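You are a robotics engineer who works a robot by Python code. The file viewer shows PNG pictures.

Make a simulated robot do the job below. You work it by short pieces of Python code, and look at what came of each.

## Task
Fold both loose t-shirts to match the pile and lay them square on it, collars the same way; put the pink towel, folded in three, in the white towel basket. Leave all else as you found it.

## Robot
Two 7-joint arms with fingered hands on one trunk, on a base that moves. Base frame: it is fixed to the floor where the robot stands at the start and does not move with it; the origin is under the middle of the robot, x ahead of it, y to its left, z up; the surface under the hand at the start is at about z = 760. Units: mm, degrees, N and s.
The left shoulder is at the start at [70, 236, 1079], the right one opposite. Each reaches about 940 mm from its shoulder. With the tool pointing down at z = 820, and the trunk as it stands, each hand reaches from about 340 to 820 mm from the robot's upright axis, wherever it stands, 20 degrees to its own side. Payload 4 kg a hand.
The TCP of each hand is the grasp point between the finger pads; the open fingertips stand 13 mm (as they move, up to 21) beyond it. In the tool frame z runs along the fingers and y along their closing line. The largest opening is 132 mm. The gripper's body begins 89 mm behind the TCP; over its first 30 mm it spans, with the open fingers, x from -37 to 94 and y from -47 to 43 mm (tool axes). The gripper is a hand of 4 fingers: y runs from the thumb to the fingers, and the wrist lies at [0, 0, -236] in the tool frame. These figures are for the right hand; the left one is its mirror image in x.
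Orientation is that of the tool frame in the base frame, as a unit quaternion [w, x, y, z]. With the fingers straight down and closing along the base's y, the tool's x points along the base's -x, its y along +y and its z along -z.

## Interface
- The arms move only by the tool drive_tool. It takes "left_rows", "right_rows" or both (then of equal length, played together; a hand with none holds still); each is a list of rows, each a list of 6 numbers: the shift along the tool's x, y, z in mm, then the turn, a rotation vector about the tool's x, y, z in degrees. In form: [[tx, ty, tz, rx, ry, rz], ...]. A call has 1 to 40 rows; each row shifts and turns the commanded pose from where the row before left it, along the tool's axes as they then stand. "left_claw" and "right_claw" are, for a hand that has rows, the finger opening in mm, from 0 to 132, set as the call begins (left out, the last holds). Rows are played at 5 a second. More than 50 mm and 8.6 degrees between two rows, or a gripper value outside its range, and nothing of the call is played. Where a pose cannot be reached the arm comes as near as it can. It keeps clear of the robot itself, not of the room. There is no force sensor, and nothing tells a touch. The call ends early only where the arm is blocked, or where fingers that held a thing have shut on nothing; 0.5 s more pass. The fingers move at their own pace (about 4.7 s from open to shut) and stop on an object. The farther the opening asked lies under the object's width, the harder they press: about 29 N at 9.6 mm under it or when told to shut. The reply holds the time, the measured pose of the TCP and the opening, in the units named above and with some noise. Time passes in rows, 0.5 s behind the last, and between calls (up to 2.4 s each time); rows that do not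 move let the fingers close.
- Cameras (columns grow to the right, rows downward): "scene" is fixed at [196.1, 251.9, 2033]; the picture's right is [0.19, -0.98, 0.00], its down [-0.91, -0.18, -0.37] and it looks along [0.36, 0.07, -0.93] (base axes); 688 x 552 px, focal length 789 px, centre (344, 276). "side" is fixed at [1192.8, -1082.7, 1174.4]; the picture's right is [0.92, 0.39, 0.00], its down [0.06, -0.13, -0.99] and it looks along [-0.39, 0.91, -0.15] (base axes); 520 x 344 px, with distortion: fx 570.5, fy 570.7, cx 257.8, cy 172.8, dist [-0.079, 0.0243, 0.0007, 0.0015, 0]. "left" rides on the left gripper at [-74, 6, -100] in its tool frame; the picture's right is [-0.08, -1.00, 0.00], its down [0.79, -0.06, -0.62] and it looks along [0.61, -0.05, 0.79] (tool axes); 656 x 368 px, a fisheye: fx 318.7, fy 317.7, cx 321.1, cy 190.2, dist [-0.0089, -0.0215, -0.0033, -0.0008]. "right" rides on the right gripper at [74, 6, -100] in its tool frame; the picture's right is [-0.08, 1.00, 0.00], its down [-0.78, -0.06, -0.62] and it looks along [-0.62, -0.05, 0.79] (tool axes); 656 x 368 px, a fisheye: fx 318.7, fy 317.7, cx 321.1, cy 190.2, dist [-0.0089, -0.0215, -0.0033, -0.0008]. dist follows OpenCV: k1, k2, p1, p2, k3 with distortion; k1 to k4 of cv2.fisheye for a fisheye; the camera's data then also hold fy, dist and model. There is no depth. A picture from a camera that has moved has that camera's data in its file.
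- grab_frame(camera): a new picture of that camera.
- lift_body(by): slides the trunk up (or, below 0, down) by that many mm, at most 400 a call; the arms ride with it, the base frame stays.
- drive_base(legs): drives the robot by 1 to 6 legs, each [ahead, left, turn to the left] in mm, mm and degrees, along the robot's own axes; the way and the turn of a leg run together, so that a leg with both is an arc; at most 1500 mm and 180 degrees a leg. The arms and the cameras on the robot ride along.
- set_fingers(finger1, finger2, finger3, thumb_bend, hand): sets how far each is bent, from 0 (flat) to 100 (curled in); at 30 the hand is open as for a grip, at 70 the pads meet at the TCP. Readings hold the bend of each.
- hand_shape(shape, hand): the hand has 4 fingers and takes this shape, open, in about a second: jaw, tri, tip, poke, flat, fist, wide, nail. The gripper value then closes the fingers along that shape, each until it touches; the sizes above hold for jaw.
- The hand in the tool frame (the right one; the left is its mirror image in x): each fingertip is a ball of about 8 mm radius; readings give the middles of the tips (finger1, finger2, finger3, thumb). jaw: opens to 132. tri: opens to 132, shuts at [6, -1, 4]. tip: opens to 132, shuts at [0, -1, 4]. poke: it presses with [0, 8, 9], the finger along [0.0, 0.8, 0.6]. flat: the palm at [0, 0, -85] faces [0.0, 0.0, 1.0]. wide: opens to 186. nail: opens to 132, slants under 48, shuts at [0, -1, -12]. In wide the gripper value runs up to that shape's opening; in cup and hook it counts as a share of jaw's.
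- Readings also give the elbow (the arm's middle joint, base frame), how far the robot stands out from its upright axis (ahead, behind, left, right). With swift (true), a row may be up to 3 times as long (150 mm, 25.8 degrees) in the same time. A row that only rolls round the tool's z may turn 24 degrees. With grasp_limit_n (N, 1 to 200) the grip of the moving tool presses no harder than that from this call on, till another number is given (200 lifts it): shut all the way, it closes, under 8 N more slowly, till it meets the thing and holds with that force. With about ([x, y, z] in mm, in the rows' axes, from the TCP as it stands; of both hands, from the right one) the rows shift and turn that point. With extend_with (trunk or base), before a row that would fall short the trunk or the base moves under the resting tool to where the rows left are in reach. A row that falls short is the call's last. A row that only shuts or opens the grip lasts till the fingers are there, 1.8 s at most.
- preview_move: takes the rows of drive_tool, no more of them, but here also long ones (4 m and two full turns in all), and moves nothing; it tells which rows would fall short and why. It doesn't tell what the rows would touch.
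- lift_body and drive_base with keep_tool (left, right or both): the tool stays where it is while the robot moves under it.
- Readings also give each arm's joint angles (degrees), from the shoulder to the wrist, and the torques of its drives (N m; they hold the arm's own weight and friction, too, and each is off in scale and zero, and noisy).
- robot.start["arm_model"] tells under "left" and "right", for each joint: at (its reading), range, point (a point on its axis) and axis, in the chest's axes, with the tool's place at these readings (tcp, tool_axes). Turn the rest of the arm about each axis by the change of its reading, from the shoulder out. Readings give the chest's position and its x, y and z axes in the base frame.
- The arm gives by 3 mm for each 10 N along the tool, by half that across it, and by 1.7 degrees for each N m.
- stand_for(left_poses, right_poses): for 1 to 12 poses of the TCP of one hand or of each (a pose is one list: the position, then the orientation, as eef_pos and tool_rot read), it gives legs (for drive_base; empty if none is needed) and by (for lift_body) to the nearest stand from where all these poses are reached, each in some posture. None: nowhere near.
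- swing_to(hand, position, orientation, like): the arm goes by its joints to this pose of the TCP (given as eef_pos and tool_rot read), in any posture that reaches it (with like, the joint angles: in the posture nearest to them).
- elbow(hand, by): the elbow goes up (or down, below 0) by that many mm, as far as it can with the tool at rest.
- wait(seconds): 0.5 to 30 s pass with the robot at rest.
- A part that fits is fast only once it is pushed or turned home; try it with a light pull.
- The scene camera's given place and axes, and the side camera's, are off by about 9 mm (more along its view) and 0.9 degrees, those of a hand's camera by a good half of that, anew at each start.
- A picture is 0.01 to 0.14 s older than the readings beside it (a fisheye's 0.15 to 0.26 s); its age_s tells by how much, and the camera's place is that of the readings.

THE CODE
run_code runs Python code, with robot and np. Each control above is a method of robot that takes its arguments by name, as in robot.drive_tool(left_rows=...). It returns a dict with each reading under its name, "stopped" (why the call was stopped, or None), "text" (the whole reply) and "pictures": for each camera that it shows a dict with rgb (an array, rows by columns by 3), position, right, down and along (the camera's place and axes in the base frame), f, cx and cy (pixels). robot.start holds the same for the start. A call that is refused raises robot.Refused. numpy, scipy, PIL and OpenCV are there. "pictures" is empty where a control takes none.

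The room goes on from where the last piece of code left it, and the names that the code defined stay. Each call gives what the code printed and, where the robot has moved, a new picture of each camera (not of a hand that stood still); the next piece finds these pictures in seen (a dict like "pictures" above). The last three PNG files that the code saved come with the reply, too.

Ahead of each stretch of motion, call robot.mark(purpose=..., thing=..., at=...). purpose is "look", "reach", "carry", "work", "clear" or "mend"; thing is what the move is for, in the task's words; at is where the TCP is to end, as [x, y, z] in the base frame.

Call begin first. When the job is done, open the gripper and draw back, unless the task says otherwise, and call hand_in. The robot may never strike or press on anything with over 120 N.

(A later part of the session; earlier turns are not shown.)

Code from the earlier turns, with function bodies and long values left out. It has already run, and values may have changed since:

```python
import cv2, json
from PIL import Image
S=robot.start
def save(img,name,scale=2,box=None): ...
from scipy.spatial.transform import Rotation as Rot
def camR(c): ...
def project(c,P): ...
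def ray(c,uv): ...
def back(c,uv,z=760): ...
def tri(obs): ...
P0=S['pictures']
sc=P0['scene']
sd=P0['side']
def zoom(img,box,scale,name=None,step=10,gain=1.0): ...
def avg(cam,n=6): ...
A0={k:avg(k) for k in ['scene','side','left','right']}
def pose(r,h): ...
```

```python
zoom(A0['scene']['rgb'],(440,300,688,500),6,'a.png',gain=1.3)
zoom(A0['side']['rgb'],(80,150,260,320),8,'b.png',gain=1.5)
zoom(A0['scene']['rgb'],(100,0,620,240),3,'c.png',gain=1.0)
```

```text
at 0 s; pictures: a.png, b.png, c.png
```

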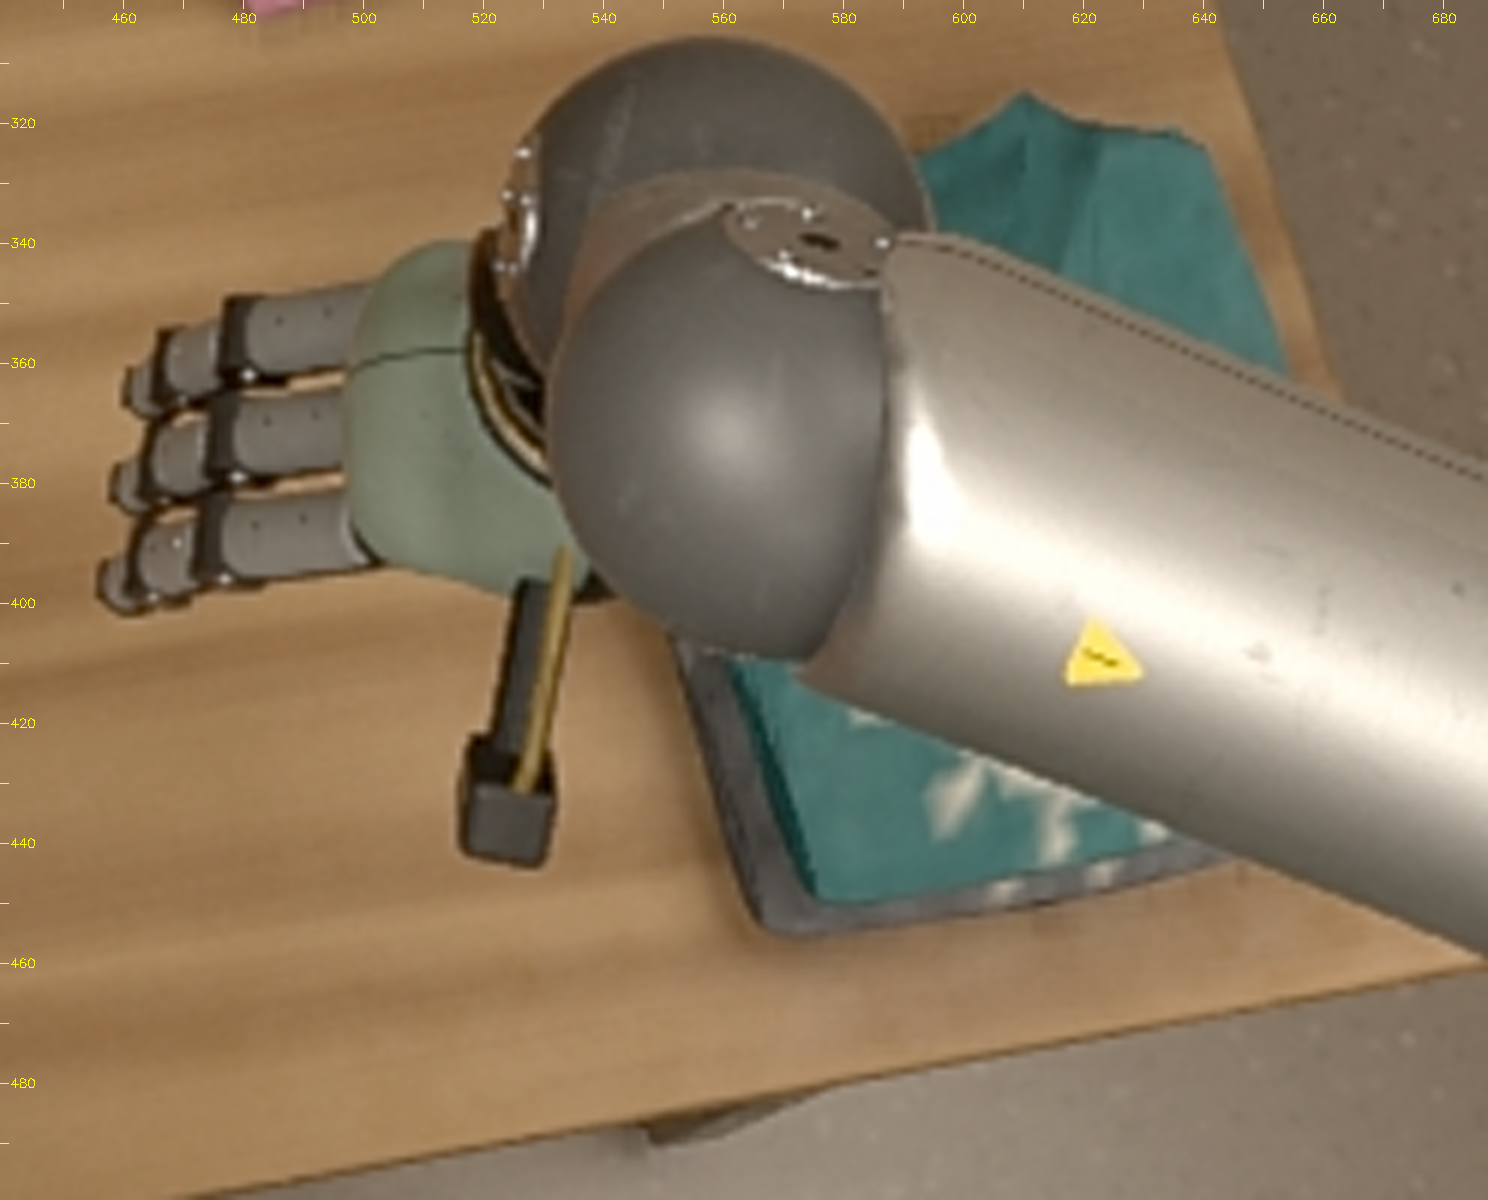

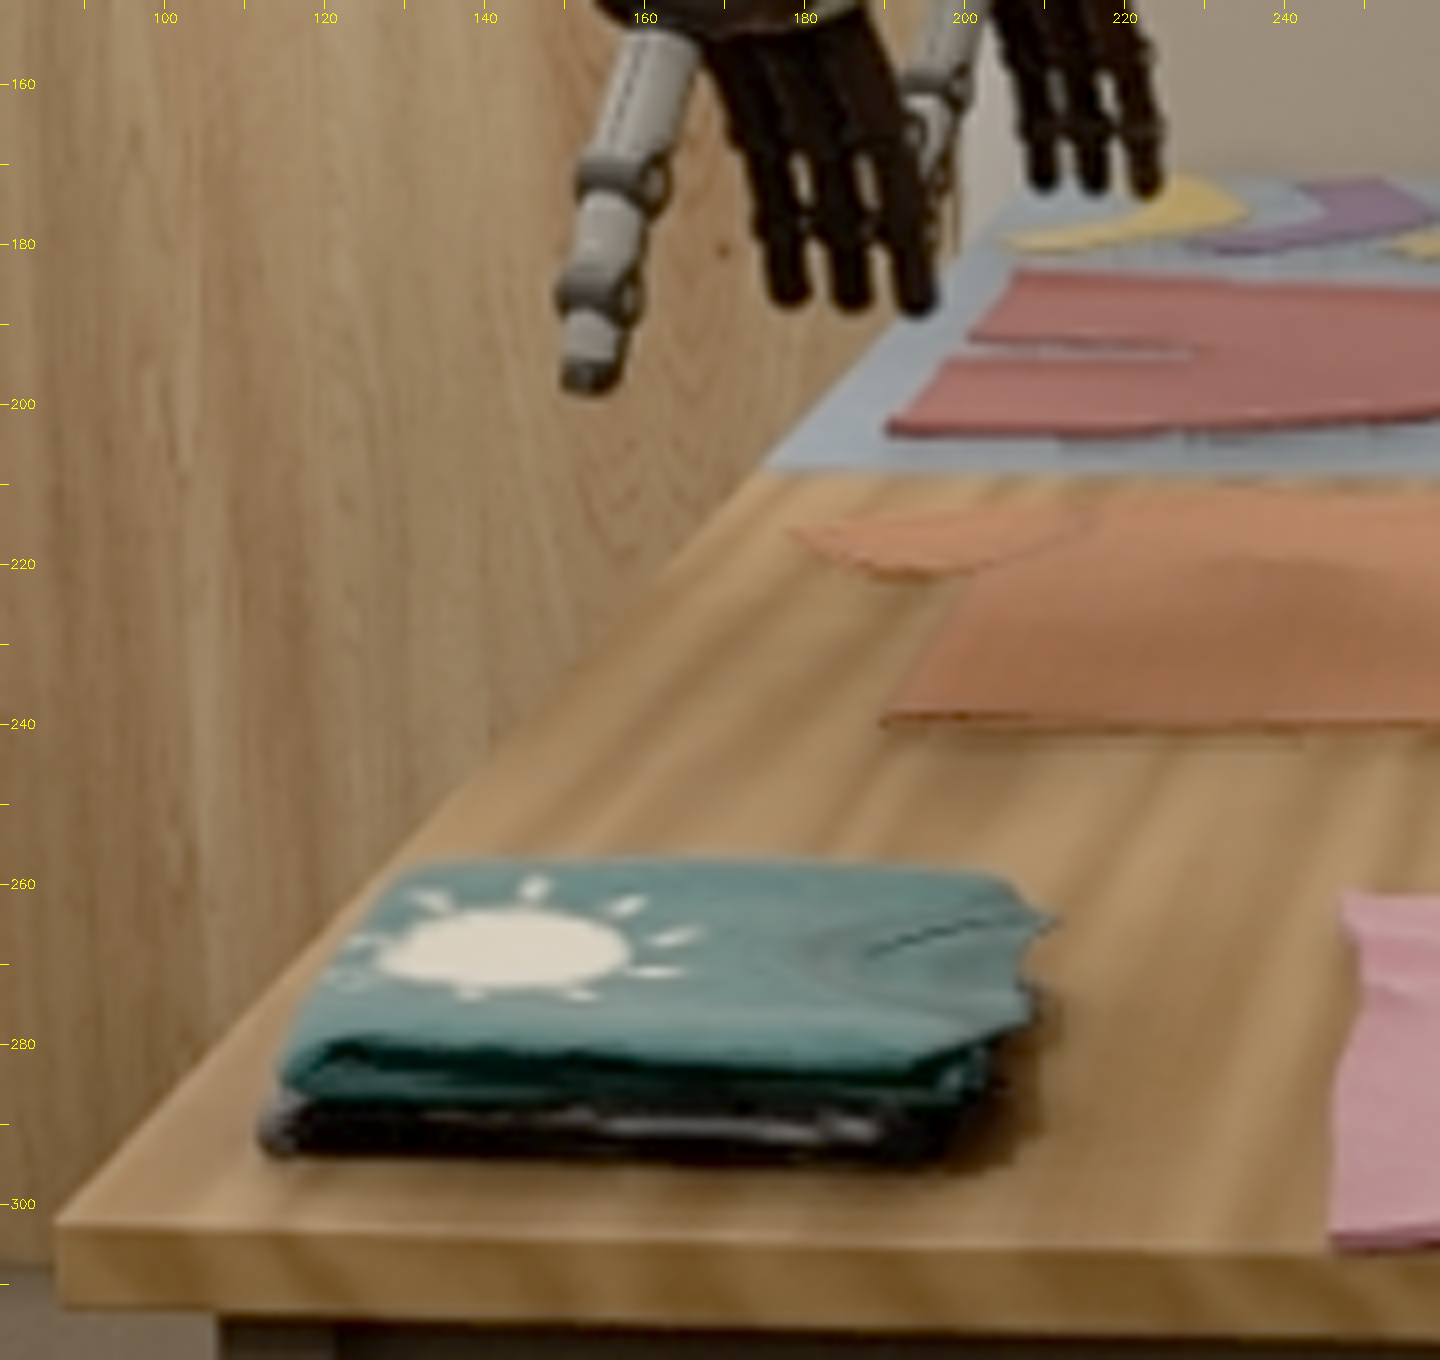

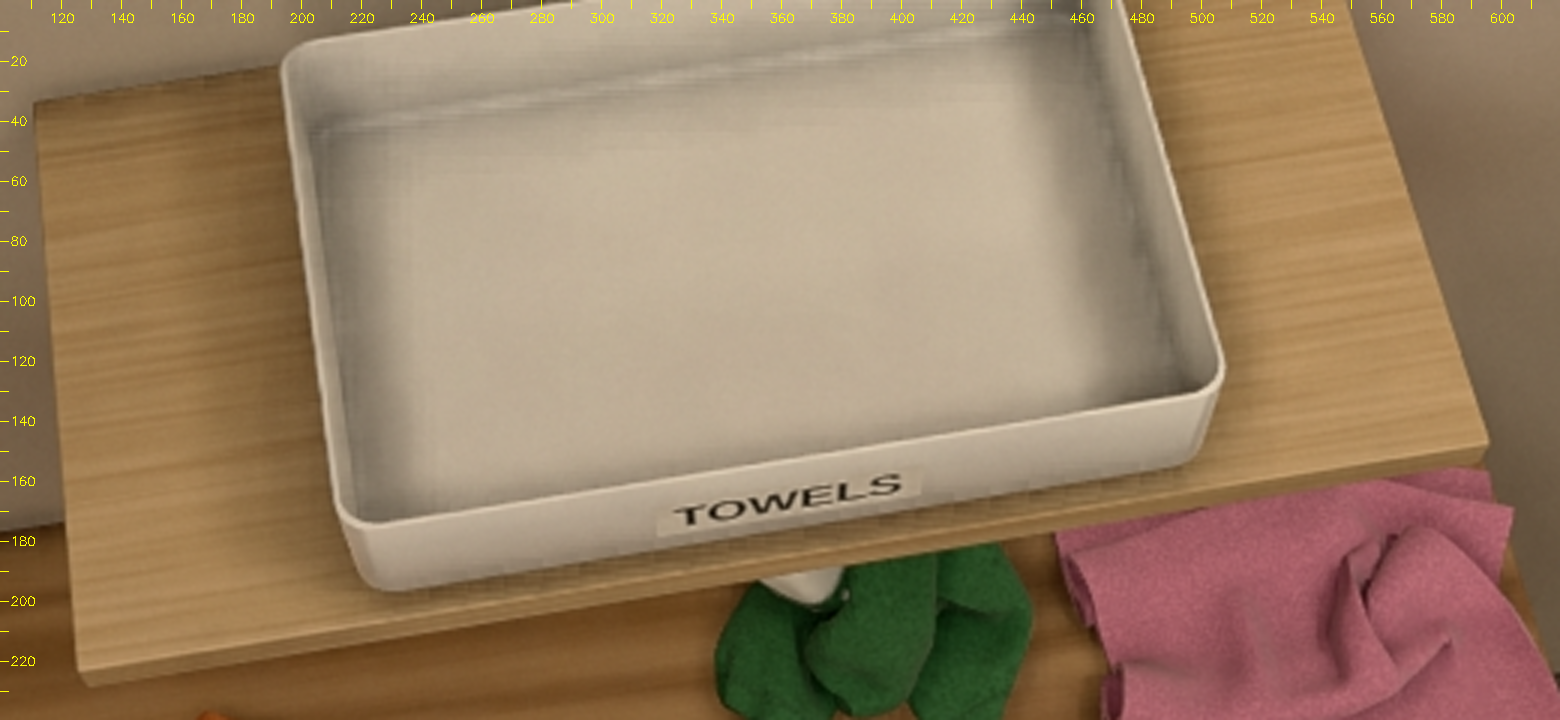

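```python
from scipy.optimize import least_squares
OBS={
'hemF':dict(scene=(345.0,255.75),side=(297,240.6)),
'hemN':dict(scene=(376.75,428.75),side=(189.6,239.8),left=(549.8,50.5),right=(510.5,17.5)),
'slF':dict(scene=(168.5,236.25),side=(322.3,217),right=(637.8,198.8)),
'slFi':dict(scene=(218,255.25),right=(618.2,195.8)),
'pitF':dict(scene=(212,277),right=(626,175.5)),
'colN':dict(scene=(120,409.5),left=(112.8,56.2)),
'pitN':dict(scene=(231.5,454.5),left=(317.8,91.8)),
'slNi':dict(scene=(244.25,475.5),left=(344.5,124.8)),
'slN':dict(scene=(196,519.25),left=(278.5,188.2),side=(178,216.1)),
'tFL':dict(scene=(85,179.5),side=(359.8,209.8)),
'tNL':dict(left=(187.8,235.2),side=(174.5,208.5)),
'tNR':dict(right=(68.2,104.2),side=(86.3,301.8)),
'tFR':dict(right=(306.2,353.8),side=(419.8,307.5)),
'pNL':dict(scene=(482.4,302.2),right=(373.8,216.5),side=(246.9,261.1)),
'pNR':dict(scene=(634.3,268.2),right=(206.8,274.2),side=(245.9,304.9)),
'tealR':dict(scene=(610.3,314.8),right=(206.2,242.8),side=(208.3,277)),
'tealL':dict(right=(267.5,216.5),side=(211.5,264.3)),
}
ZP={k:(3,2.5) for k in ['hemF','hemN','slF','slFi','pitF','colN','pitN','slNi','slN']}
ZP.update({k:(0,0.3) for k in ['tFL','tNL','tNR','tFR']})
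pL,RL=pose(S,'left'); pR,RR=pose(S,'right')
TL=pL+np.array(S['left_fingertips'])@RL.T; TR=pR+np.array(S['right_fingertips'])@RR.T
KN=[('side',TR[0],(178.1,185.8),1.2),('side',TR[1],(186,186.4),1.2),('side',TR[2],(193.9,187),1.2),('side',TR[3],(153.3,196.4),1.2),
('side',TL[2],(210,172),1.2),('side',TL[1],(216.3,172.1),1.2),('side',TL[0],(222.8,172.5),1.2),
('scene',TR[0],(460.3,397.8),3),('scene',TR[1],(462.2,381.2),3),('scene',TR[2],(464.3,365.3),3),('scene',TL[3],(276.5,435),3)]
cams=['scene','side','left','right']
def adj(c,x):
    d=dict(c); R=Rot.from_rotvec(np.radians(x[3:6])).as_matrix()@camR(c)   # correction in camera axes
    d['right'],d['down'],d['along']=R; d['position']=c['position']+x[:3]@camR(c); return d
names=list(OBS)
X0=np.concatenate([np.zeros(24),[760]]+[tri([(P0[c],uv) for c,uv in OBS[n].items()])[0] for n in names])
def res(X):
    C={c:adj(P0[c],X[6*i:6*i+6]) for i,c in enumerate(cams)}; zt=X[24]; r=[(zt-760)/4]
    for i,c in enumerate(cams):
        s=(7,0.7) if i<2 else (4,0.5)
        r+=list(X[6*i:6*i+3]/s[0])+list(X[6*i+3:6*i+6]/s[1])
    PP={n:X[25+3*j:28+3*j] for j,n in enumerate(names)}
    for n in names:
        for c,uv in OBS[n].items(): r+=list((project(C[c],PP[n])-uv)/0.8)
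        if n in ZP: r.append((PP[n][2]-zt-ZP[n][0])/ZP[n][1])
    for c,P,uv,s in KN: r+=list((project(C[c],P)-uv)/s)
    for uv,a,b in [((399.5,512.5),'tNL','tNR'),((183.3,551.3),'tNL','tNR'),((687.5,460),'tNL','tNR'),((641.7,299.5),'tNR','tFR'),((663.7,366.5),'tNR','tFR')]:
        q=back(C['scene'],uv,zt); d=PP[b]-PP[a]; d/=np.linalg.norm(d); r.append(np.cross(d,q-PP[a])[2]/1.5)
    return np.array(r)
sol=least_squares(res,X0,loss='soft_l1'); X=sol.x
print(np.round(X[:24].reshape(4,6),2).tolist(),X[24],np.sqrt(np.mean(sol.fun**2)))
CORR={c:X[6*i:6*i+6] for i,c in enumerate(cams)}
PP={n:X[25+3*j:28+3*j] for j,n in enumerate(names)}
for n in names: print(n,PP[n],{c:np.round(project(adj(P0[c],CORR[c]),PP[n])-uv,1).tolist() for c,uv in OBS[n].items()})
d=PP['tNL']-PP['tNR']; print(np.degrees(np.arctan2(-d[0],d[1])),np.linalg.norm(d))
d=PP['tFR']-PP['tNR']; print(np.degrees(np.arctan2(d[1],d[0])),np.linalg.norm(d))
```

```text
[[-3.37, 1.02, 14.8, 0.49, 0.58, -0.94], [2.07, 0.36, -11.63, -0.14, -0.23, -0.23], [0.45, 0.76, -0.36, -0.0, 0.05, -0.58], [-2.11, -1.05, -7.18, 0.11, -0.03, -0.05]] 760.4426692386265 0.48336275549527496
hemF [705.5 364.7 763.9] {'scene': [-0.0, 0.0], 'side': [0.0, 0.1]}
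hemN [423.8 263.1 762.2] {'scene': [-0.0, -0.7], 'side': [0.1, 0.4], 'left': [0.1, 0.3], 'right': [0.1, -0.1]}
slF [687.9 674.3 764.8] {'scene': [-0.3, 0.5], 'side': [0.2, 0.1], 'right': [-0.7, 0.3]}
slFi [670.2 580.6 763.8] {'scene': [0.2, -0.5], 'right': [0.2, -0.6]}
pitF [628.8 581.7 762.3] {'scene': [0.1, -0.0], 'right': [0.3, 0.1]}
colN [381.  673.9 763.7] {'scene': [-0.0, 0.1], 'left': [0.0, -0.1]}
pitN [343.2 480.1 763.5] {'scene': [0.6, -0.1], 'left': [-0.2, 0.1]}
slNi [314.5 453.9 764.6] {'scene': [-0.1, 0.3], 'left': [0.1, -0.2]}
slN [238.2 512.4 764.3] {'scene': [-0.2, 0.1], 'left': [0.1, -0.2], 'side': [-0.1, -0.0]}
tFL [772.9 852.7 760.5] {'scene': [0.0, 0.2], 'side': [0.3, 0.1]}
tNL [150.5 630.7 760.4] {'left': [-0.0, 0.1], 'side': [-0.9, -0.1]}
tNR [ 463.  -229.5  760.4] {'right': [-0.1, -0.1], 'side': [-0.5, -0.1]}
tFR [1083.1   -7.7  760.4] {'right': [0.0, 0.4], 'side': [-0.1, 0.1]}
pNL [659.7 124.3 767.8] {'scene': [-0.7, 0.4], 'right': [-0.3, 0.5], 'side': [-0.1, 0.3]}
pNR [ 767.4 -124.6  763.2] {'scene': [0.5, 0.0], 'right': [0.4, -0.2], 'side': [0.0, -0.1]}
tealR [664.7 -80.9 793.1] {'scene': [0.2, 0.4], 'right': [-0.0, -0.1], 'side': [0.8, -0.2]}
tealL [627.    5.2 791.5] {'right': [-0.1, -0.2], 'side': [0.5, -0.3]}
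19.967732921154507 915.1857009815518
19.68260030796934 658.607891453278
at 0 s; pictures: none, as the robot has not moved
```

```python
TH=np.radians(19.9); RT=Rot.from_euler('z',TH).as_matrix()   # table axes -> base
def W(p): return np.asarray(p,float)@RT.T
def T(p): return np.asarray(p,float)@RT
def cal(c,name): return adj(c,CORR[name])
def shot(name,n=3): return cal(avg(name,n),name)
def ortho(c,z=763,u=(330,1030),v=(-440,560),s=1.6,name=None,gain=1.25,grid=50,pts=None):
    us=u[1]-(np.arange(int((u[1]-u[0])*s))+.5)/s; vs=v[1]-(np.arange(int((v[1]-v[0])*s))+.5)/s
    UU,VV=np.meshgrid(us,vs,indexing='ij'); P=W(np.stack([UU,VV,np.full_like(UU,z)],-1))
    uv=project(c,P).astype(np.float32)
    img=(255*(c['rgb']/255.)**(1/gain)).astype(np.uint8)
    im=cv2.remap(img,uv[...,0],uv[...,1],cv2.INTER_CUBIC)
    if grid:
        ov=im.copy()
        for a in range(int(np.ceil(u[0]/grid))*grid,u[1],grid):
            y=int((u[1]-a)*s); cv2.line(ov,(0,y),(im.shape[1],y),(255,255,255),1)
        for b in range(int(np.ceil(v[0]/grid))*grid,v[1],grid):
            x=int((v[1]-b)*s); cv2.line(ov,(x,0),(x,im.shape[0]),(255,255,255),1)
        im=cv2.addWeighted(im,.78,ov,.22,0)
        for a in range(int(np.ceil(u[0]/grid))*grid,u[1],grid):
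            cv2.putText(im,str(a),(2,int((u[1]-a)*s)-2),0,.45,(255,255,0),1)
        for b in range(int(np.ceil(v[0]/grid))*grid,v[1],grid):
            cv2.putText(im,str(b),(int((v[1]-b)*s)+2,12),0,.45,(255,255,0),1)
    if pts is not None:
        for p in pts: cv2.circle(im,(int((v[1]-p[1])*s),int((u[1]-p[0])*s)),4,(0,255,255),1)
    if name: Image.fromarray(im).save(name)
    return im
C0={k:cal(A0[k],k) for k in A0}
ortho(C0['scene'],name='a.png')
ortho(C0['right'],z=793,u=(340,640),v=(-440,-140),s=3.5,name='b.png')
for n in names: print(n,T(PP[n]))
sc=C0['scene']; sd=C0['side']
# shelf: near right top corner in both cameras
print('shelf NR top',T(tri([(sc,(595.5,146.5)),(sd,(273.8,111.5))])[0]),tri([(sc,(595.5,146.5)),(sd,(273.8,111.5))])[1])
print('shelf NR bot',T(tri([(sc,(594,154)),(sd,(273.8,119.5))])[0]))
```

```text
hemF [787.6 102.8 763.9]
hemN [488.  103.2 762.2]
slF [876.3 399.9 764.8]
slFi [827.8 317.8 763.8]
pitF [789.3 332.9 762.3]
colN [587.6 504.  763.7]
pitN [486.2 334.6 763.5]
slNi [450.2 319.8 764.6]
slN [398.3 400.7 764.3]
tFL [1016.9  538.7  760.5]
tNL [356.1 541.8 760.4]
tNR [ 357.2 -373.4  760.4]
tFR [1015.8 -375.9  760.4]
pNL [ 662.6 -107.7  767.8]
pNR [ 679.2 -378.4  763.2]
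tealR [ 597.5 -302.3  793.1]
tealL [ 591.3 -208.5  791.5]
shelf NR top [ 730.  -217.3 1131.6] [0.1510015258914219, 0.151001525891551]
shelf NR bot [ 729.3 -220.  1114.4]
at 0 s; pictures: a.png, b.png
```

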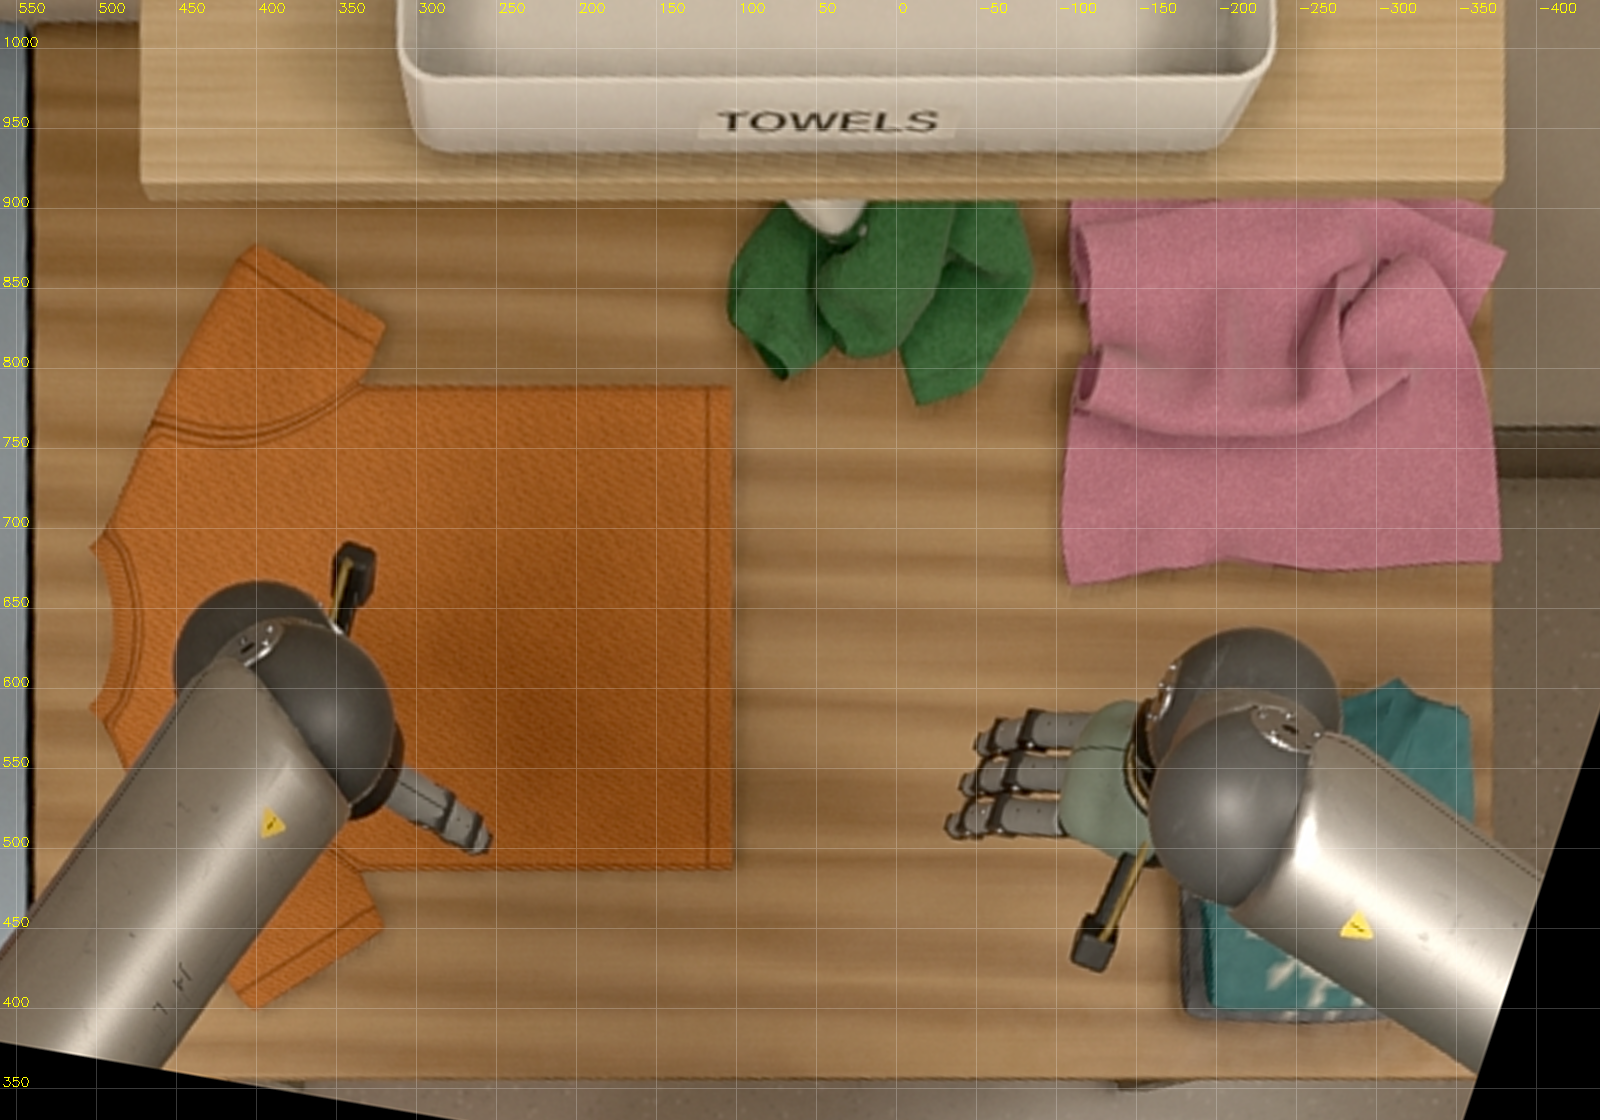

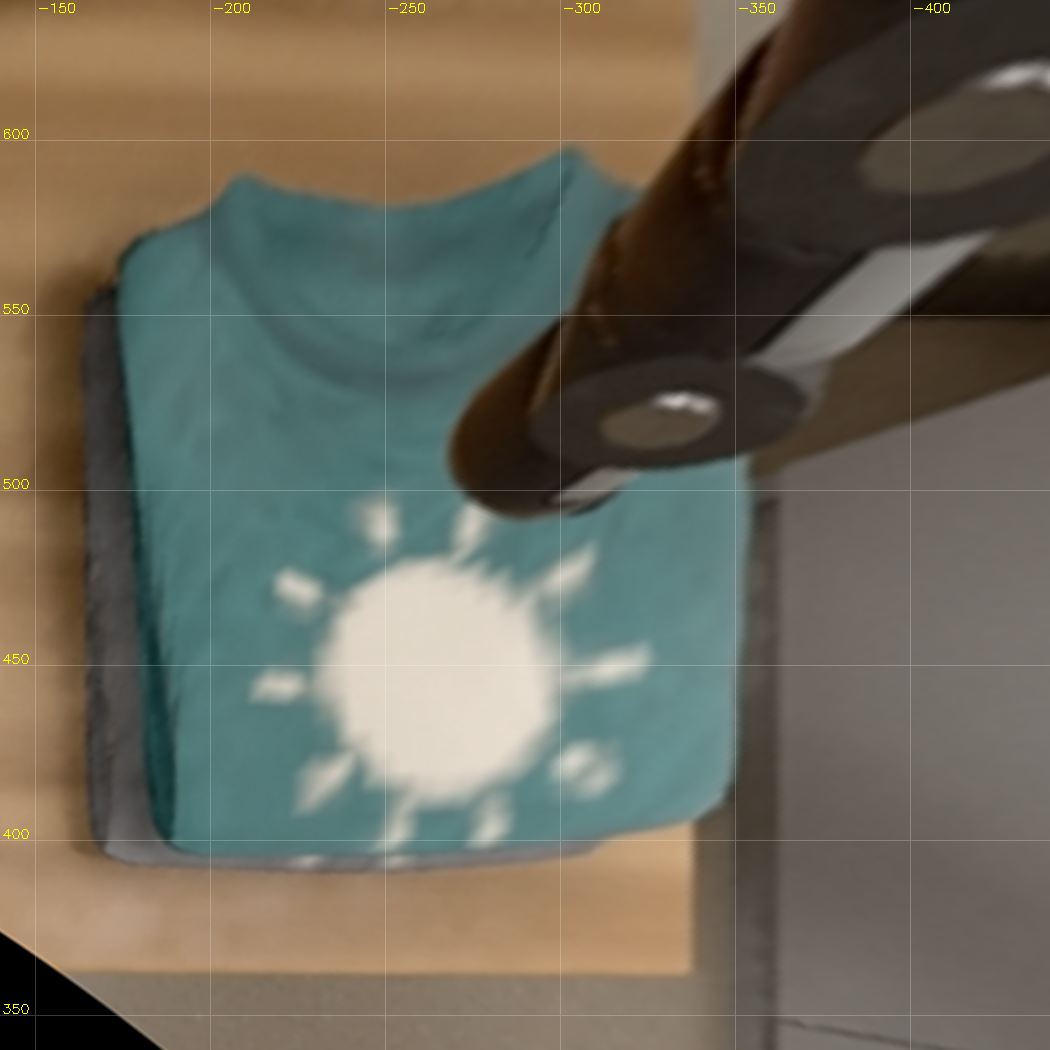

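```python
AM=S['arm_model']
def rotm(a,th):
    a=np.asarray(a,float);a=a/np.linalg.norm(a);K=np.array([[0,-a[2],a[1]],[a[2],0,-a[0]],[-a[1],a[0],0]])
    return np.eye(3)+np.sin(th)*K+(1-np.cos(th))*K@K
def fk(h,q):
    m=AM[h];R=np.eye(3);t=np.zeros(3);pts=[];ax=[]
    for i in range(7):
        p=np.array(m['point'][i]);a=np.array(m['axis'][i]);pts.append(R@p+t);ax.append(R@a)
        Ri=rotm(a,np.radians(q[i]-m['at'][i])); t=t+R@(p-Ri@p); R=R@Ri
    return R@np.array(m['tcp'])+t,R@np.array(m['tool_axes']).T,np.array(pts),np.array(ax)
for h in ['left','right']:
    p,R,pts,ax=fk(h,np.zeros(7)); print(h,p,'\n',np.round(R,2).tolist(),'\n',pts,'\n',np.round(ax,2).tolist())
def ik(h,p,R,q0,it=80,wmid=0.0):
    q=np.array(q0,float);lim=np.array(AM[h]['range'])
    for _ in range(it):
        pp,RR,pts,ax=fk(h,q)
        e=np.r_[(p-pp)/300,Rot.from_matrix(R@RR.T).as_rotvec()]
        J=np.vstack([np.cross(ax,pp-pts).T/300,ax.T])
        Jp=J.T@np.linalg.inv(J@J.T+1e-4*np.eye(6))
        x=(q-lim.mean(1))/(np.diff(lim,axis=1)[:,0]/2)
        dq=Jp@e+(np.eye(7)-Jp@J)@(-wmid*x**5)
        dq*=min(1,0.3/max(1e-9,np.abs(dq).max()))
        q=np.clip(q+np.degrees(dq),lim[:,0]+1,lim[:,1]-1)
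        if np.linalg.norm(e)<1e-3 and np.abs(dq).max()<2e-3: break
    return q,np.linalg.norm(e[:3])*300,np.degrees(np.linalg.norm(e[3:]))
sh=1131.6
for n,uv in dict(shelfNL=(125.5,223),shelfFL=(110.5,33.5),basket_bot_NL=(226,196),basket_bot_NR=(494,154)).items(): print(n,T(back(sc,uv,sh)))
print('rim NR',T(tri([(sc,(507,124)),(sd,(279,83.5))])[0]))
for n,uv in dict(rimNL=(211,172),rimNR=(510,128),rimFL=(192,15),rimN=(360,152),rimR=(490,55),rimL=(201,90),rimF=(250,6.5)).items(): print(n,T(back(sc,uv,1191)))
print(robot.preview_move(right_rows=[[0,0,0,0,0,90]])['text'])
```

```text
left [  69.5  235.4 -941.4] 
 [[-0.0, 1.0, 0.0], [1.0, 0.0, 0.0], [0.0, 0.0, -1.0]] 
 [[  67.1  160.1    0.8]
 [  67.1  233.4    0.9]
 [  67.3  233.7 -103.3]
 [  99.4  234.1 -346.3]
 [  68.8  234.8 -626.6]
 [  68.9  234.9 -705.1]
 [  69.1  235.  -760.1]] 
 [[0.0, -1.0, -0.0], [1.0, -0.0, 0.0], [-0.0, -0.0, 1.0], [0.0, -1.0, -0.0], [1.0, 0.0, 0.0], [0.0, -1.0, -0.0], [-0.0, -0.0, 1.0]]
right [  69.7 -235.9 -942.4] 
 [[-0.0, 1.0, 0.0], [1.0, 0.0, 0.0], [0.0, 0.0, -1.0]] 
 [[  67.1 -164.4    0.1]
 [  67.1 -237.7   -0.1]
 [  67.4 -237.4 -104.3]
 [  99.4 -237.  -347.4]
 [  68.8 -236.5 -627.6]
 [  69.  -236.3 -706.1]
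 [  69.2 -236.3 -761.1]] 
 [[0.0, -1.0, -0.0], [-1.0, -0.0, -0.0], [0.0, 0.0, -1.0], [-0.0, -1.0, -0.0], [-1.0, -0.0, -0.0], [0.0, -1.0, -0.0], [0.0, 0.0, -1.0]]
shelfNL [ 728.3  384.2 1131.6]
shelfFL [1018.4  384.3 1131.6]
basket_bot_NL [ 743.4  256.8 1131.6]
basket_bot_NR [ 742.4  -87.5 1131.6]
rim NR [ 742.6  -93.8 1193.8]
rimNL [ 746.8  265.  1191. ]
rimNR [ 742.4  -97.4 1191. ]
rimFL [ 978.7  264.3 1191. ]
rimN [ 742.    86.4 1191. ]
rimR [ 849.5  -98.3 1191. ]
rimL [ 863.   264.7 1191. ]
rimF [ 978.5  188.8 1191. ]
every row is in reach
right fingertips at the last pose, as now bent (base frame): [[551.0, 101.0, 935.0], [551.0, 78.0, 935.0], [550.0, 55.0, 935.0], [402.0, 79.0, 937.0]]
at 0 s; pictures: scene, side
```

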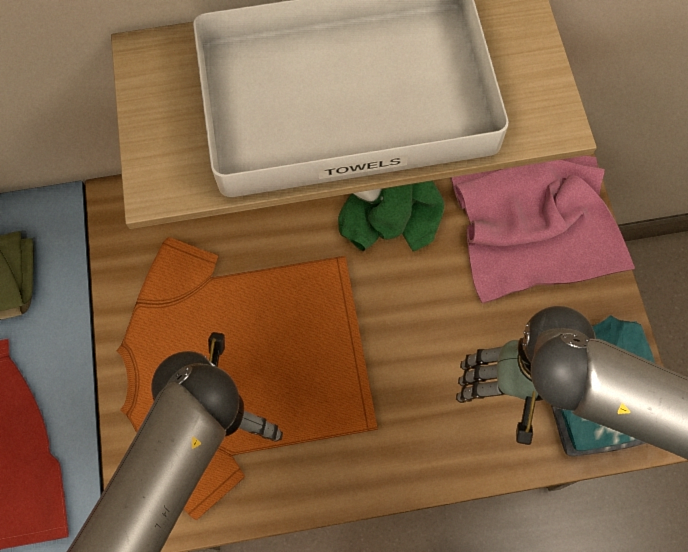

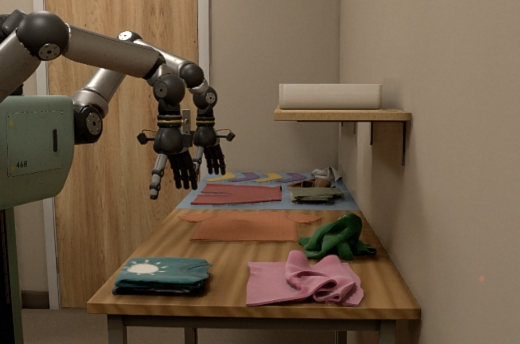

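```python
R00=np.array([[0,1,0],[1,0,0],[0,0,-1.]])
def ori(psi,lu=0,lv=0):
    """tool in table axes: psi = heading of thumb->fingers from +u toward +v; (lu,lv) = lean of the wrist, degrees"""
    return Rot.from_rotvec(np.radians([-lv,lu,0])).as_matrix()@Rot.from_euler('z',psi,degrees=True).as_matrix()@R00
rng=np.random.default_rng(0)
def sols(h,p,R,base,zc,n=25):
    Rb=Rot.from_euler('z',base[2],degrees=True).as_matrix()
    pc=Rb.T@(np.array(p,float)-[base[0],base[1],zc]);Rc=Rb.T@R;lim=np.array(AM[h]['range']);out=[]
    for _ in range(n):
        q,ep,er=ik(h,pc,Rc,rng.uniform(lim[:,0]*.8,lim[:,1]*.8),it=60,wmid=0.05)
        if ep<2 and er<1:
            m=np.min(np.minimum(q-lim[:,0],lim[:,1]-q)); el=Rb@fk(h,q)[2][3]+[base[0],base[1],zc]; out.append((m,q,el))
    return sorted(out,key=lambda t:-t[0])
keys=[('left',(440,385,780),ori(0)),('left',(340,385,800),ori(0,-10)),('left',(560,385,790),ori(0,25)),('left',(735,385,780),ori(0)),('left',(510,385,790),ori(0,-35)),
('right',(505,135,780),ori(0)),('right',(405,135,790),ori(0)),('right',(495,135,790),ori(0,35)),('right',(670,135,780),ori(0)),('right',(580,135,790),ori(0,-35))]
for zc in [1079,1200,1300]:
    print('chest',zc)
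    for h,p,R in keys:
        s=sols(h,p,R,(10,230,0),zc,10)
        up=[x for x in s if x[2][2]>1080]
        print(h,p,len(s),(round(up[0][0]),np.round(up[0][1]),np.round(up[0][2])) if up else (None, s[0] if s else None))
```

```text
chest 1079
left (440, 385, 780) 0 (None, None)
left (340, 385, 800) 0 (None, None)
left (560, 385, 790) 2 (4, array([ 108.,    5., -138.,   60.,  -80.,   57.,  131.]), array([ 415.,  472., 1164.]))
left (735, 385, 780) 3 (None, (np.float64(7.111923669783948), array([  66.3,   -5.7,   13. ,   35.5,  -52.2, -107.9,   50.6]), array([406.8, 436.4, 969.3])))
left (510, 385, 790) 2 (None, (np.float64(8.349892802600976), array([  18.6,   29.5,  -41.6,  135.7,   36.3, -106.6,   13.6]), array([199.8, 617.1, 791.9])))
right (505, 135, 780) 0 (None, None)
right (405, 135, 790) 0 (None, None)
right (495, 135, 790) 2 (6, array([ 108.,   -1., -138.,   66.,  -78.,   66.,  139.]), array([ 414.,   17., 1167.]))
right (670, 135, 780) 2 (4, array([  99.,    5., -112.,   50.,  -80.,   20.,  135.]), array([ 423.,   -8., 1125.]))
right (580, 135, 790) 5 (None, (np.float64(11.237915527452358), array([  17.4,    2.4,  -21.2,  120.2,  -18. , -103.8,   38.4]), array([210.1,  -9.9, 756.5])))
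chest 1200
left (440, 385, 780) 0 (None, None)
left (340, 385, 800) 5 (3, array([ 107.,   25., -134.,  141.,  -57.,  -26., -164.]), array([ 394.,  590., 1275.]))
left (560, 385, 790) 3 (3, array([  90.,    3., -132.,   45.,  -81.,   46.,  126.]), array([ 425.,  459., 1183.]))
left (735, 385, 780) 4 (18, array([ 65.,  -1.,  -6.,  20., -43., -83.,  46.]), array([ 405.,  453., 1083.]))
left (510, 385, 790) 4 (None, (np.float64(20.370094689023986), array([  7. ,  24.2, -45.7, 123.6,  61.9, -84.8, -11.6]), array([139.2, 585.9, 880.4])))
right (505, 135, 780) 1 (8, array([  85.,   24., -102.,   96.,  -76.,   -6.,  162.]), array([ 406., -119., 1164.]))
right (405, 135, 790) 0 (None, None)
right (495, 135, 790) 2 (5, array([  91.,   -3., -136.,   52.,  -79.,   57.,  135.]), array([ 423.,   32., 1185.]))
right (670, 135, 780) 3 (2, array([ 79.,   1., -88.,  31., -82.,  -7., 119.]), array([ 419.,   15., 1137.]))
right (580, 135, 790) 9 (None, (np.float64(30.421086699592337), array([ 17.3,  14.7, -27.7, 108.9, -50.3, -84.6,  80.9]), array([205.4, -81.1, 884. ])))
chest 1300
left (440, 385, 780) 3 (9, array([ 64.,  36., -94., 101., -75., -24., 153.]), array([ 347.,  641., 1168.]))
left (340, 385, 800) 1 (None, (np.float64(15.190876431006444), array([-11.1,  27.4, -42.1, 128.8,  42.5, -96.8,   6.4]), array([ 39.4, 605. , 984.4])))
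left (560, 385, 790) 2 (6, array([  52.,   -4.,   18.,   20.,  -71., -109.,   69.]), array([ 369.,  451., 1111.]))
left (735, 385, 780) 0 (None, None)
left (510, 385, 790) 6 (32, array([ 42.,  46., -83., 112., -29., -64., 111.]), array([ 256.,  693., 1108.]))
right (505, 135, 780) 5 (9, array([ 68.,  22., -94.,  83., -75., -19., 150.]), array([ 385., -108., 1171.]))
right (405, 135, 790) 7 (5, array([ 67.,  27., -98., 105., -77., -25., 167.]), array([ 373., -138., 1168.]))
right (495, 135, 790) 0 (None, None)
right (670, 135, 780) 4 (20, array([ 56.,  -3., -24.,  23., -57., -68.,  71.]), array([ 381.,   21., 1132.]))
right (580, 135, 790) 8 (None, (np.float64(45.24822003286724), array([ 24.3,  27.6, -54.7,  98.8, -18.6, -69.1,  76.3]), array([ 226.1, -145.4, 1016.2])))
at 0 s; pictures: none, as the robot has not moved
```

```python
def wrap(a): return (a+180)%360-180
def rotv(a,th,v):
    c=np.cos(th)[...,None];s=np.sin(th)[...,None]
    return v*c+np.cross(a,v)*s+a*(np.sum(a*v,-1,keepdims=True))*(1-c)
E1=np.array([32.,-347.]);E2=np.array([-30.6,-280.3])   # (x,z) shoulder->elbow, elbow->J5 at zero
L1=np.linalg.norm(E1);L2=np.linalg.norm(E2)
def allik(h,p,R,step=3):
    """all postures (chest axes), ideal geometry; returns q (n,7), elbow (n,3), J5 centre (n,3)"""
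    sg=1 if h=='left' else -1; Sh=np.array([67.1,sg*235.5,0.4]); lim=np.array(AM[h]['range'])
    Wc=p-236.3*R[:,2]; R7=R@R00.T      # rotation of last link
    q7=np.radians(np.arange(-171,172,step)); q6=np.radians(np.arange(-114,115,2.))
    ex,ey,ez=R7[:,0],R7[:,1],R7[:,2]
    x6=rotv(ez,-q7,np.tile(ex,(len(q7),1))); y6=rotv(ez,-q7,np.tile(ey,(len(q7),1)))
    def geo(x6,y6,q6):
        x5=x6*np.cos(q6)[...,None]-ez*np.sin(q6)[...,None]; z5=x6*np.sin(q6)[...,None]+ez*np.cos(q6)[...,None]
        C=Wc+78.5*z5; D=Sh-C; d=np.linalg.norm(D,axis=-1)
        cs=(d*d-L1*L1-L2*L2)/(2*L1*L2); ang=np.arccos(np.clip(cs,-1,1))
        q4=ang+np.arctan2(E1[0],-E1[1])-np.arctan2(E2[0],-E2[1])
        # shoulder seen from J5 in forearm axes
        sx=-E2[0]-(E1[0]*np.cos(q4)+E1[1]*np.sin(q4)); sz=-E2[1]-(-E1[0]*np.sin(q4)+E1[1]*np.cos(q4))
        f=np.sum(D*x5,-1)-sx
        return np.where(cs<=1,f,np.nan),x5,z5,C,D,q4,sx,sz
    F=geo(x6[:,None],y6[:,None],np.tile(q6,(len(q7),1)))[0]
    i,j=np.nonzero(F[:,:-1]*F[:,1:]<0)
    if len(i)==0: return np.zeros((0,7)),np.zeros((0,3)),np.zeros((0,3))
    Q6=q6[j]+(q6[1]-q6[0])*F[i,j]/(F[i,j]-F[i,j+1]); y5=y6[i]
    f,x5,z5,C,D,q4,sx,sz=geo(x6[i],y5,Q6)
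    z4=(D-np.sum(D*x5,-1,keepdims=True)*x5); z4/=np.linalg.norm(z4,axis=-1,keepdims=True); z4*=np.sign(sz)[:,None]; y4=np.cross(z4,x5)
    q5=sg*np.arctan2(np.sum(y5*z4,-1),np.sum(y5*y4,-1))
    x3=x5*np.cos(q4)[:,None]-z4*np.sin(q4)[:,None]; z3=x5*np.sin(q4)[:,None]+z4*np.cos(q4)[:,None]
    El=Sh+E1[0]*x3+E1[1]*z3
    M=np.stack([x3,y4,z3],-1); e=Rot.from_matrix(M).as_euler('YXZ')
    out=[];els=[];cs=[]
    for alt in (0,1):
        a=e if alt==0 else np.stack([e[:,0]+np.pi,np.pi-e[:,1],e[:,2]+np.pi],-1)
        Q=wrap(np.degrees(np.stack([-a[:,0],sg*a[:,1],sg*a[:,2],q4,q5,Q6,q7[i]],-1)))
        ok=np.all((Q>lim[:,0])&(Q<lim[:,1]),1); out.append(Q[ok]);els.append(El[ok]);cs.append(C[ok])
    return np.vstack(out),np.vstack(els),np.vstack(cs)
for h in ['left','right']:
    Q,El,C=allik(h,np.array(AM[h]['tcp']),np.array(AM[h]['tool_axes']).T,1)
    k=np.argmin(np.abs(Q-AM[h]['at']).sum(1)); print(Q[k],AM[h]['at'],El[k])
def margin(h,Q):
    lim=np.array(AM[h]['range']); return np.min(np.minimum(Q-lim[:,0],lim[:,1]-Q),-1)
def best(h,p,R,base,zc,sel=None):
    Rb=Rot.from_euler('z',base[2],degrees=True).as_matrix(); o=np.array([base[0],base[1],zc])
    Q,El,C=allik(h,Rb.T@(np.array(p,float)-o),Rb.T@R)
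    if len(Q)==0: return None
    sg=1 if h=='left' else -1
    ok=(El[:,2]+zc>880)&((sg*El[:,1]>230)|(El[:,0]>250))
    if sel is not None: ok&=sel(Q)
    if not ok.any(): return None
    m=margin(h,Q); m[~ok]=-99; k=np.argmax(m)
    return round(m[k]),np.round(Q[k]).astype(int).tolist(),np.round(Rb@El[k]+o).astype(int).tolist()
for zc in [1079,1200,1280,1350,1420]:
    print('chest',zc)
    for h,p,R in keys: print(' ',h,p,best(h,p,R,(10,230,0),zc))
```

```text
[   5.7  136.3  -12.9  122.1  -58.2   34.7 -145. ] [5.72, 135.09, -12.46, 121.85, -59.57, 34.24, -145.56] [ 73.5 480.3 248.3]
[ 129.7   -2.7 -109.6   87.6  -70.    40.7  -91. ] [129.1, -3.07, -109.07, 87.13, -70.75, 40.34, 90.82] [ 339.4 -189.1  212.9]
chest 1079
  left (440, 385, 780) None
  left (340, 385, 800) None
  left (560, 385, 790) (6, [109, 4, -139, 60, -78, 59, 132], [414, 471, 1168])
  left (735, 385, 780) (14, [73, -3, 9, 22, -64, -101, 63], [418, 454, 1008])
  left (510, 385, 790) (4, [48, 41, -78, 134, 76, -111, 6], [290, 670, 895])
  right (505, 135, 780) (4, [102, 25, -103, 104, -79, 9, -168], [399, -124, 1140])
  right (405, 135, 790) (7, [137, 10, -140, 128, -34, 17, 165], [331, -49, 1314])
  right (495, 135, 790) (8, [109, -1, -139, 67, -75, 67, -141], [412, 19, 1172])
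  right (670, 135, 780) (17, [107, 3, -130, 58, -64, 35, -147], [415, 0, 1164])
  right (580, 135, 790) (3, [130, 6, -144, 119, -39, -19, 168], [361, -22, 1281])
chest 1200
  left (440, 385, 780) (4, [92, 35, -113, 115, -69, -8, 168], [379, 639, 1198])
  left (340, 385, 800) (3, [97, 32, -121, 141, -70, -27, -165], [386, 626, 1219])
  left (560, 385, 790) (9, [93, 3, -138, 50, -74, 51, 132], [426, 461, 1197])
  left (735, 385, 780) (21, [62, -2, -4, 25, -39, -86, 42], [399, 452, 1068])
  left (510, 385, 790) (21, [8, 25, -47, 123, 63, -85, -12], [143, 588, 881])
  right (505, 135, 780) (9, [86, 24, -104, 96, -75, -5, -162], [406, -117, 1169])
  right (405, 135, 790) (2, [118, 6, -145, 121, -33, 2, 168], [396, -22, 1339])
  right (495, 135, 790) (8, [93, -3, -139, 54, -74, 59, -138], [423, 33, 1193])
  right (670, 135, 780) (21, [91, 2, -126, 47, -63, 24, -141], [425, 11, 1190])
  right (580, 135, 790) (31, [17, 15, -28, 109, -50, -84, -81], [205, -81, 885])
chest 1280
  left (440, 385, 780) (13, [76, 34, -108, 105, -68, -17, 159], [370, 637, 1200])
  left (340, 385, 800) (13, [-2, 34, -53, 131, 54, -101, 6], [87, 636, 977])
  left (560, 385, 790) (2, [80, -5, -145, 30, -72, 55, 126], [412, 419, 1195])
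  left (735, 385, 780) None
  left (510, 385, 790) (30, [64, 43, -104, 114, -41, -60, 138], [321, 680, 1153])
  right (505, 135, 780) (16, [78, 21, -107, 88, -68, -10, -156], [402, -104, 1201])
  right (405, 135, 790) (5, [-3, 3, -25, 114, 5, -110, -21], [89, -10, 932])
  right (495, 135, 790) None
  right (670, 135, 780) (21, [56, -2, -22, 26, -62, -71, -75], [382, 18, 1113])
  right (580, 135, 790) (44, [35, 31, -62, 100, -39, -68, -102], [268, -159, 1032])
chest 1350
  left (440, 385, 780) (21, [67, 32, -106, 95, -63, -22, 150], [358, 625, 1219])
  left (340, 385, 800) (24, [-20, 5, -5, 120, -59, -89, 66], [-12, 490, 1014])
  left (560, 385, 790) (18, [48, -3, 5, 22, -47, -97, 48], [355, 450, 1141])
  left (735, 385, 780) None
  left (510, 385, 790) (39, [-8, 17, -30, 105, 17, -59, 18], [59, 551, 1013])
  right (505, 135, 780) (22, [71, 18, -110, 78, -61, -12, -150], [395, -85, 1232])
  right (405, 135, 790) (16, [-5, 2, -23, 104, -1, -99, -24], [74, -5, 1002])
  right (495, 135, 790) (11, [48, -8, 10, 15, -54, -104, -60], [353, 38, 1143])
  right (670, 135, 780) (18, [51, -5, -18, 22, -31, -69, -45], [364, 36, 1157])
  right (580, 135, 790) (54, [46, 31, -86, 90, -25, -58, -108], [305, -155, 1133])
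chest 1420
  left (440, 385, 780) (29, [59, 29, -106, 83, -55, -23, 141], [346, 605, 1248])
  left (340, 385, 800) (36, [-6, 31, -35, 108, -48, -71, 90], [73, 626, 1111])
  left (560, 385, 790) None
  left (735, 385, 780) None
  left (510, 385, 790) (52, [5, 29, -52, 92, 11, -51, 48], [127, 613, 1109])
  right (505, 135, 780) (28, [63, 14, -109, 64, -56, -13, -141], [378, -60, 1254])
  right (405, 135, 790) (26, [1, 3, -17, 88, -56, -86, -72], [113, -16, 1074])
  right (495, 135, 790) None
  right (670, 135, 780) None
  right (580, 135, 790) (49, [38, 26, -86, 78, -9, -52, -93], [282, -128, 1166])
at 0 s; pictures: none, as the robot has not moved
```

```python
_allik=allik
def allik(h,p,R,step=3):
    Q,E,C=_allik(h,p,R,step)
    if h=='right': Q[:,6]*=-1
    return Q,E,C
for zc in [1250,1310,1370]:
  for nm,R in [('vert psi0',ori(0)),('lean-20 psi0',ori(0,-20)),('vert psi-90',ori(-90)),('lean+20 psi0',ori(0,20))]:
    print(zc,nm)
    for y in [330,230,130,30]:
        row=[]
        for x in range(300,751,50):
            b=best('left',(x,y,780),R,(0,0,0),zc)
            row.append('   -   ' if b is None else '%2d(%4d)'%(b[0],b[1][2]))
        print('  y',y,' '.join('%8s'%r for r in row))
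```

```text
1250 vert psi0
  y 330 14(-109) 21(-119) 18(-129) 23(-124) 24(-123) 23(-124) 24(-121) 23(-124) 30(   4)     -   
  y 230  7(-109) 10(-122) 16(-113) 19(-120) 22(-125) 25(-122) 25(-122) 22(-121) 28(  -2)     -   
  y 130  4(-141)  2( -19)  4(-102) 10(-106) 16(-109) 19(-119) 24(-122) 23(-124) 21( -10)     -   
  y 30 15(-132) 10(-136)  4(-143)  4(-101) 10(-107) 16(-112) 21(-119) 15( -28)  9( -11)     -   
1250 lean-20 psi0
  y 330  6(  14) 12(   5) 18(   3) 25( -74) 33(-100) 36(-106) 35(-112) 36(-111) 36(-107) 40(  -7)
  y 230  3( -74)  9( -35) 16( -26) 23(-101) 27(-105) 30(-108) 33(-110) 34(-113) 35(-111) 36( -20)
  y 130  7( -11) 13( -82) 19( -63) 23( -26) 23( -22) 24( -19) 25(  -9) 28( -15) 32(-113) 31( -41)
  y 30 14( -56) 17( -60) 18( -51) 20( -45) 21( -40) 24( -35) 23( -26) 25( -32) 26( -49) 18( -39)
1250 vert psi-90
  y 330 14(-109) 21(-119) 18(-129) 23(-124) 24(-123) 23(-124) 24(-121) 23(-124) 30(   4)     -   
  y 230 11(-109) 19(-122) 19(-128) 23(-120) 22(-125) 25(-122) 25(-122) 22(-121) 28(  -2)     -   
  y 130 14(-130) 22(-124) 22(-125) 22(-125) 22(-125) 23(-119) 24(-122) 23(-124) 21( -10)     -   
  y 30 22(-125) 24(-123) 23(-120) 24(-123) 24(-119) 24(-123) 23(-123) 15( -28)  9( -11)     -   
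1250 lean+20 psi0
  y 330 17(-129) 17(-129) 15(-132) 15(-128) 14(-129) 15( 132) 14(  13)     -        -        -   
  y 230 12(-115) 16(-125) 16(-122) 17(-130) 16(-126) 14(-130) 10( -15)     -        -        -   
  y 130  1(-106)  7(-110) 12(-114) 16(-125) 18(-129) 16(-131) 12(  10)     -        -        -   
  y 30  6(-141)  2(-145)  7(-110) 13(-117) 18(-126)  9(-138)  9(   2)     -        -        -   
1310 vert psi0
  y 330 23( -91) 29(-115) 28(-119) 27(-114) 26(-114) 27(-116) 27(-120) 33(   4) 21(   5)     -   
  y 230 16(-113) 19(-113) 22(-114) 25(-117) 28(-119) 26(-117) 26(-117) 29(  -2) 25(  -2)     -   
  y 130 14( -23) 12( -19) 11( -17) 16(-108) 19(-108) 24(-116) 26(-119) 24( -18) 17(  -7)     -   
  y 30 12( -40) 11( -36) 11( -38) 10(-104) 16(-107) 20(-112) 20(-115) 14( -22)     -        -   
1310 lean-20 psi0
  y 330 17(  26) 21(  10) 27( -12) 33( -53) 41( -91) 43(-104) 41(-100) 41(-106) 41(  -8) 35(  -2)
  y 230 12( -53) 18( -19) 25(   0) 31( -91) 37(-104) 37(-109) 38(-109) 38(-105) 39(-108) 34( -27)
  y 130 17( -48) 22( -34) 27( -26) 33( -22) 34( -20) 35( -21) 35( -24) 35( -31) 36(-111) 27( -40)
  y 30 24( -62) 26( -64) 28( -55) 30( -57) 33( -38) 32( -39) 31( -44) 30( -55) 24( -60) 10( -25)
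1310 vert psi-90
  y 330 23( -91) 29(-115) 28(-119) 27(-114) 26(-114) 27(-116) 27(-120) 33(   4) 21(   5)     -   
  y 230 20(-113) 23(-113) 24(-114) 26(-117) 28(-119) 26(-117) 26(-117) 29(  -2) 25(  -2)     -   
  y 130 20(-119) 23(-119) 23(-117) 24(-123) 25(-122) 26(-121) 26(-119) 24( -18) 17(  -7)     -   
  y 30 23(-124) 23(-120) 25(-122) 25(-122) 25(-119) 26(-121) 20(-115) 14( -22)     -        -   
1310 lean+20 psi0
  y 330 17(-130) 19(-128) 18(-129) 19(-126) 18(-128) 14( 133) 20(   6)     -        -        -   
  y 230 16(-126) 19(-128) 21(-124) 19(-124) 19(-127) 14(-131) 19(  -5)     -        -        -   
  y 130  7(-110) 13(-110) 16(-119) 19(-122) 20(-127) 14(-133) 17(   1)     -        -        -   
  y 30  1(-146)  7(-107) 13(-111) 16(-122) 17(-127) 11(  -2)     -        -        -        -   
1370 vert psi0
  y 330 32(-102) 35(-112) 34(-113) 31(-109) 32(-115) 31(-116) 36(   5) 32(   4)     -        -   
  y 230 27(-104) 28(-109) 28(-115) 31(-115) 31(-116) 29(-114) 31(  -5) 29( -10)     -        -   
  y 130 24( -23) 22( -20) 21( -17) 22(-110) 25(-115) 28(-115) 28(-119) 22( -19)     -        -   
  y 30 22( -40) 21( -36) 13(-101) 18(-102) 22(-110) 24(-114) 18( -35)     -        -        -   
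1370 lean-20 psi0
  y 330 26(  21) 30(  18) 36(   7) 42( -39) 50( -94) 48( -94) 47( -98) 46( -97) 40( -14)     -   
  y 230 22(-117) 27( -57) 33( -46) 41( -43) 45( -16) 44( -99) 44(-103) 43(-104) 41(-103) 18(   0)
  y 130 27( -36) 31( -99) 37( -89) 43( -46) 46( -38) 44( -39) 42( -44) 40(-103) 32( -67)     -   
  y 30 35( -88) 37( -73) 40( -65) 42( -58) 40( -57) 37( -61) 34( -76) 28( -68) 17( -46)     -   
1370 vert psi-90
  y 330 32(-102) 35(-112) 34(-113) 31(-109) 32(-115) 31(-116) 36(   5) 32(   4)     -        -   
  y 230 30(-114) 29(-118) 31(-115) 31(-115) 31(-116) 29(-114) 31(  -5) 29( -10)     -        -   
  y 130 25(-122) 27(-117) 27(-120) 29(-117) 28(-115) 28(-115) 28(-119) 22( -19)     -        -   
  y 30 24(-120) 26(-120) 27(-119) 28(-119) 28(-119) 24(-114) 18( -35)     -        -        -   
1370 lean+20 psi0
  y 330 25(-121) 23(-119) 22(-121) 21(-126) 19(-126) 24(   6)     -        -        -        -   
  y 230 22(-123) 23(-124) 22(-120) 21(-126) 20(-126) 24(   3)     -        -        -        -   
  y 130 13(-105) 17(-112) 21(-119) 21(-126) 19(-125) 19(  -3)     -        -        -        -   
  y 30 10(-103) 13(-111) 17(-114) 20(-124) 13( -16)  9(  -7)     -        -        -        -
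at 0 s; pictures: none, as the robot has not moved
```

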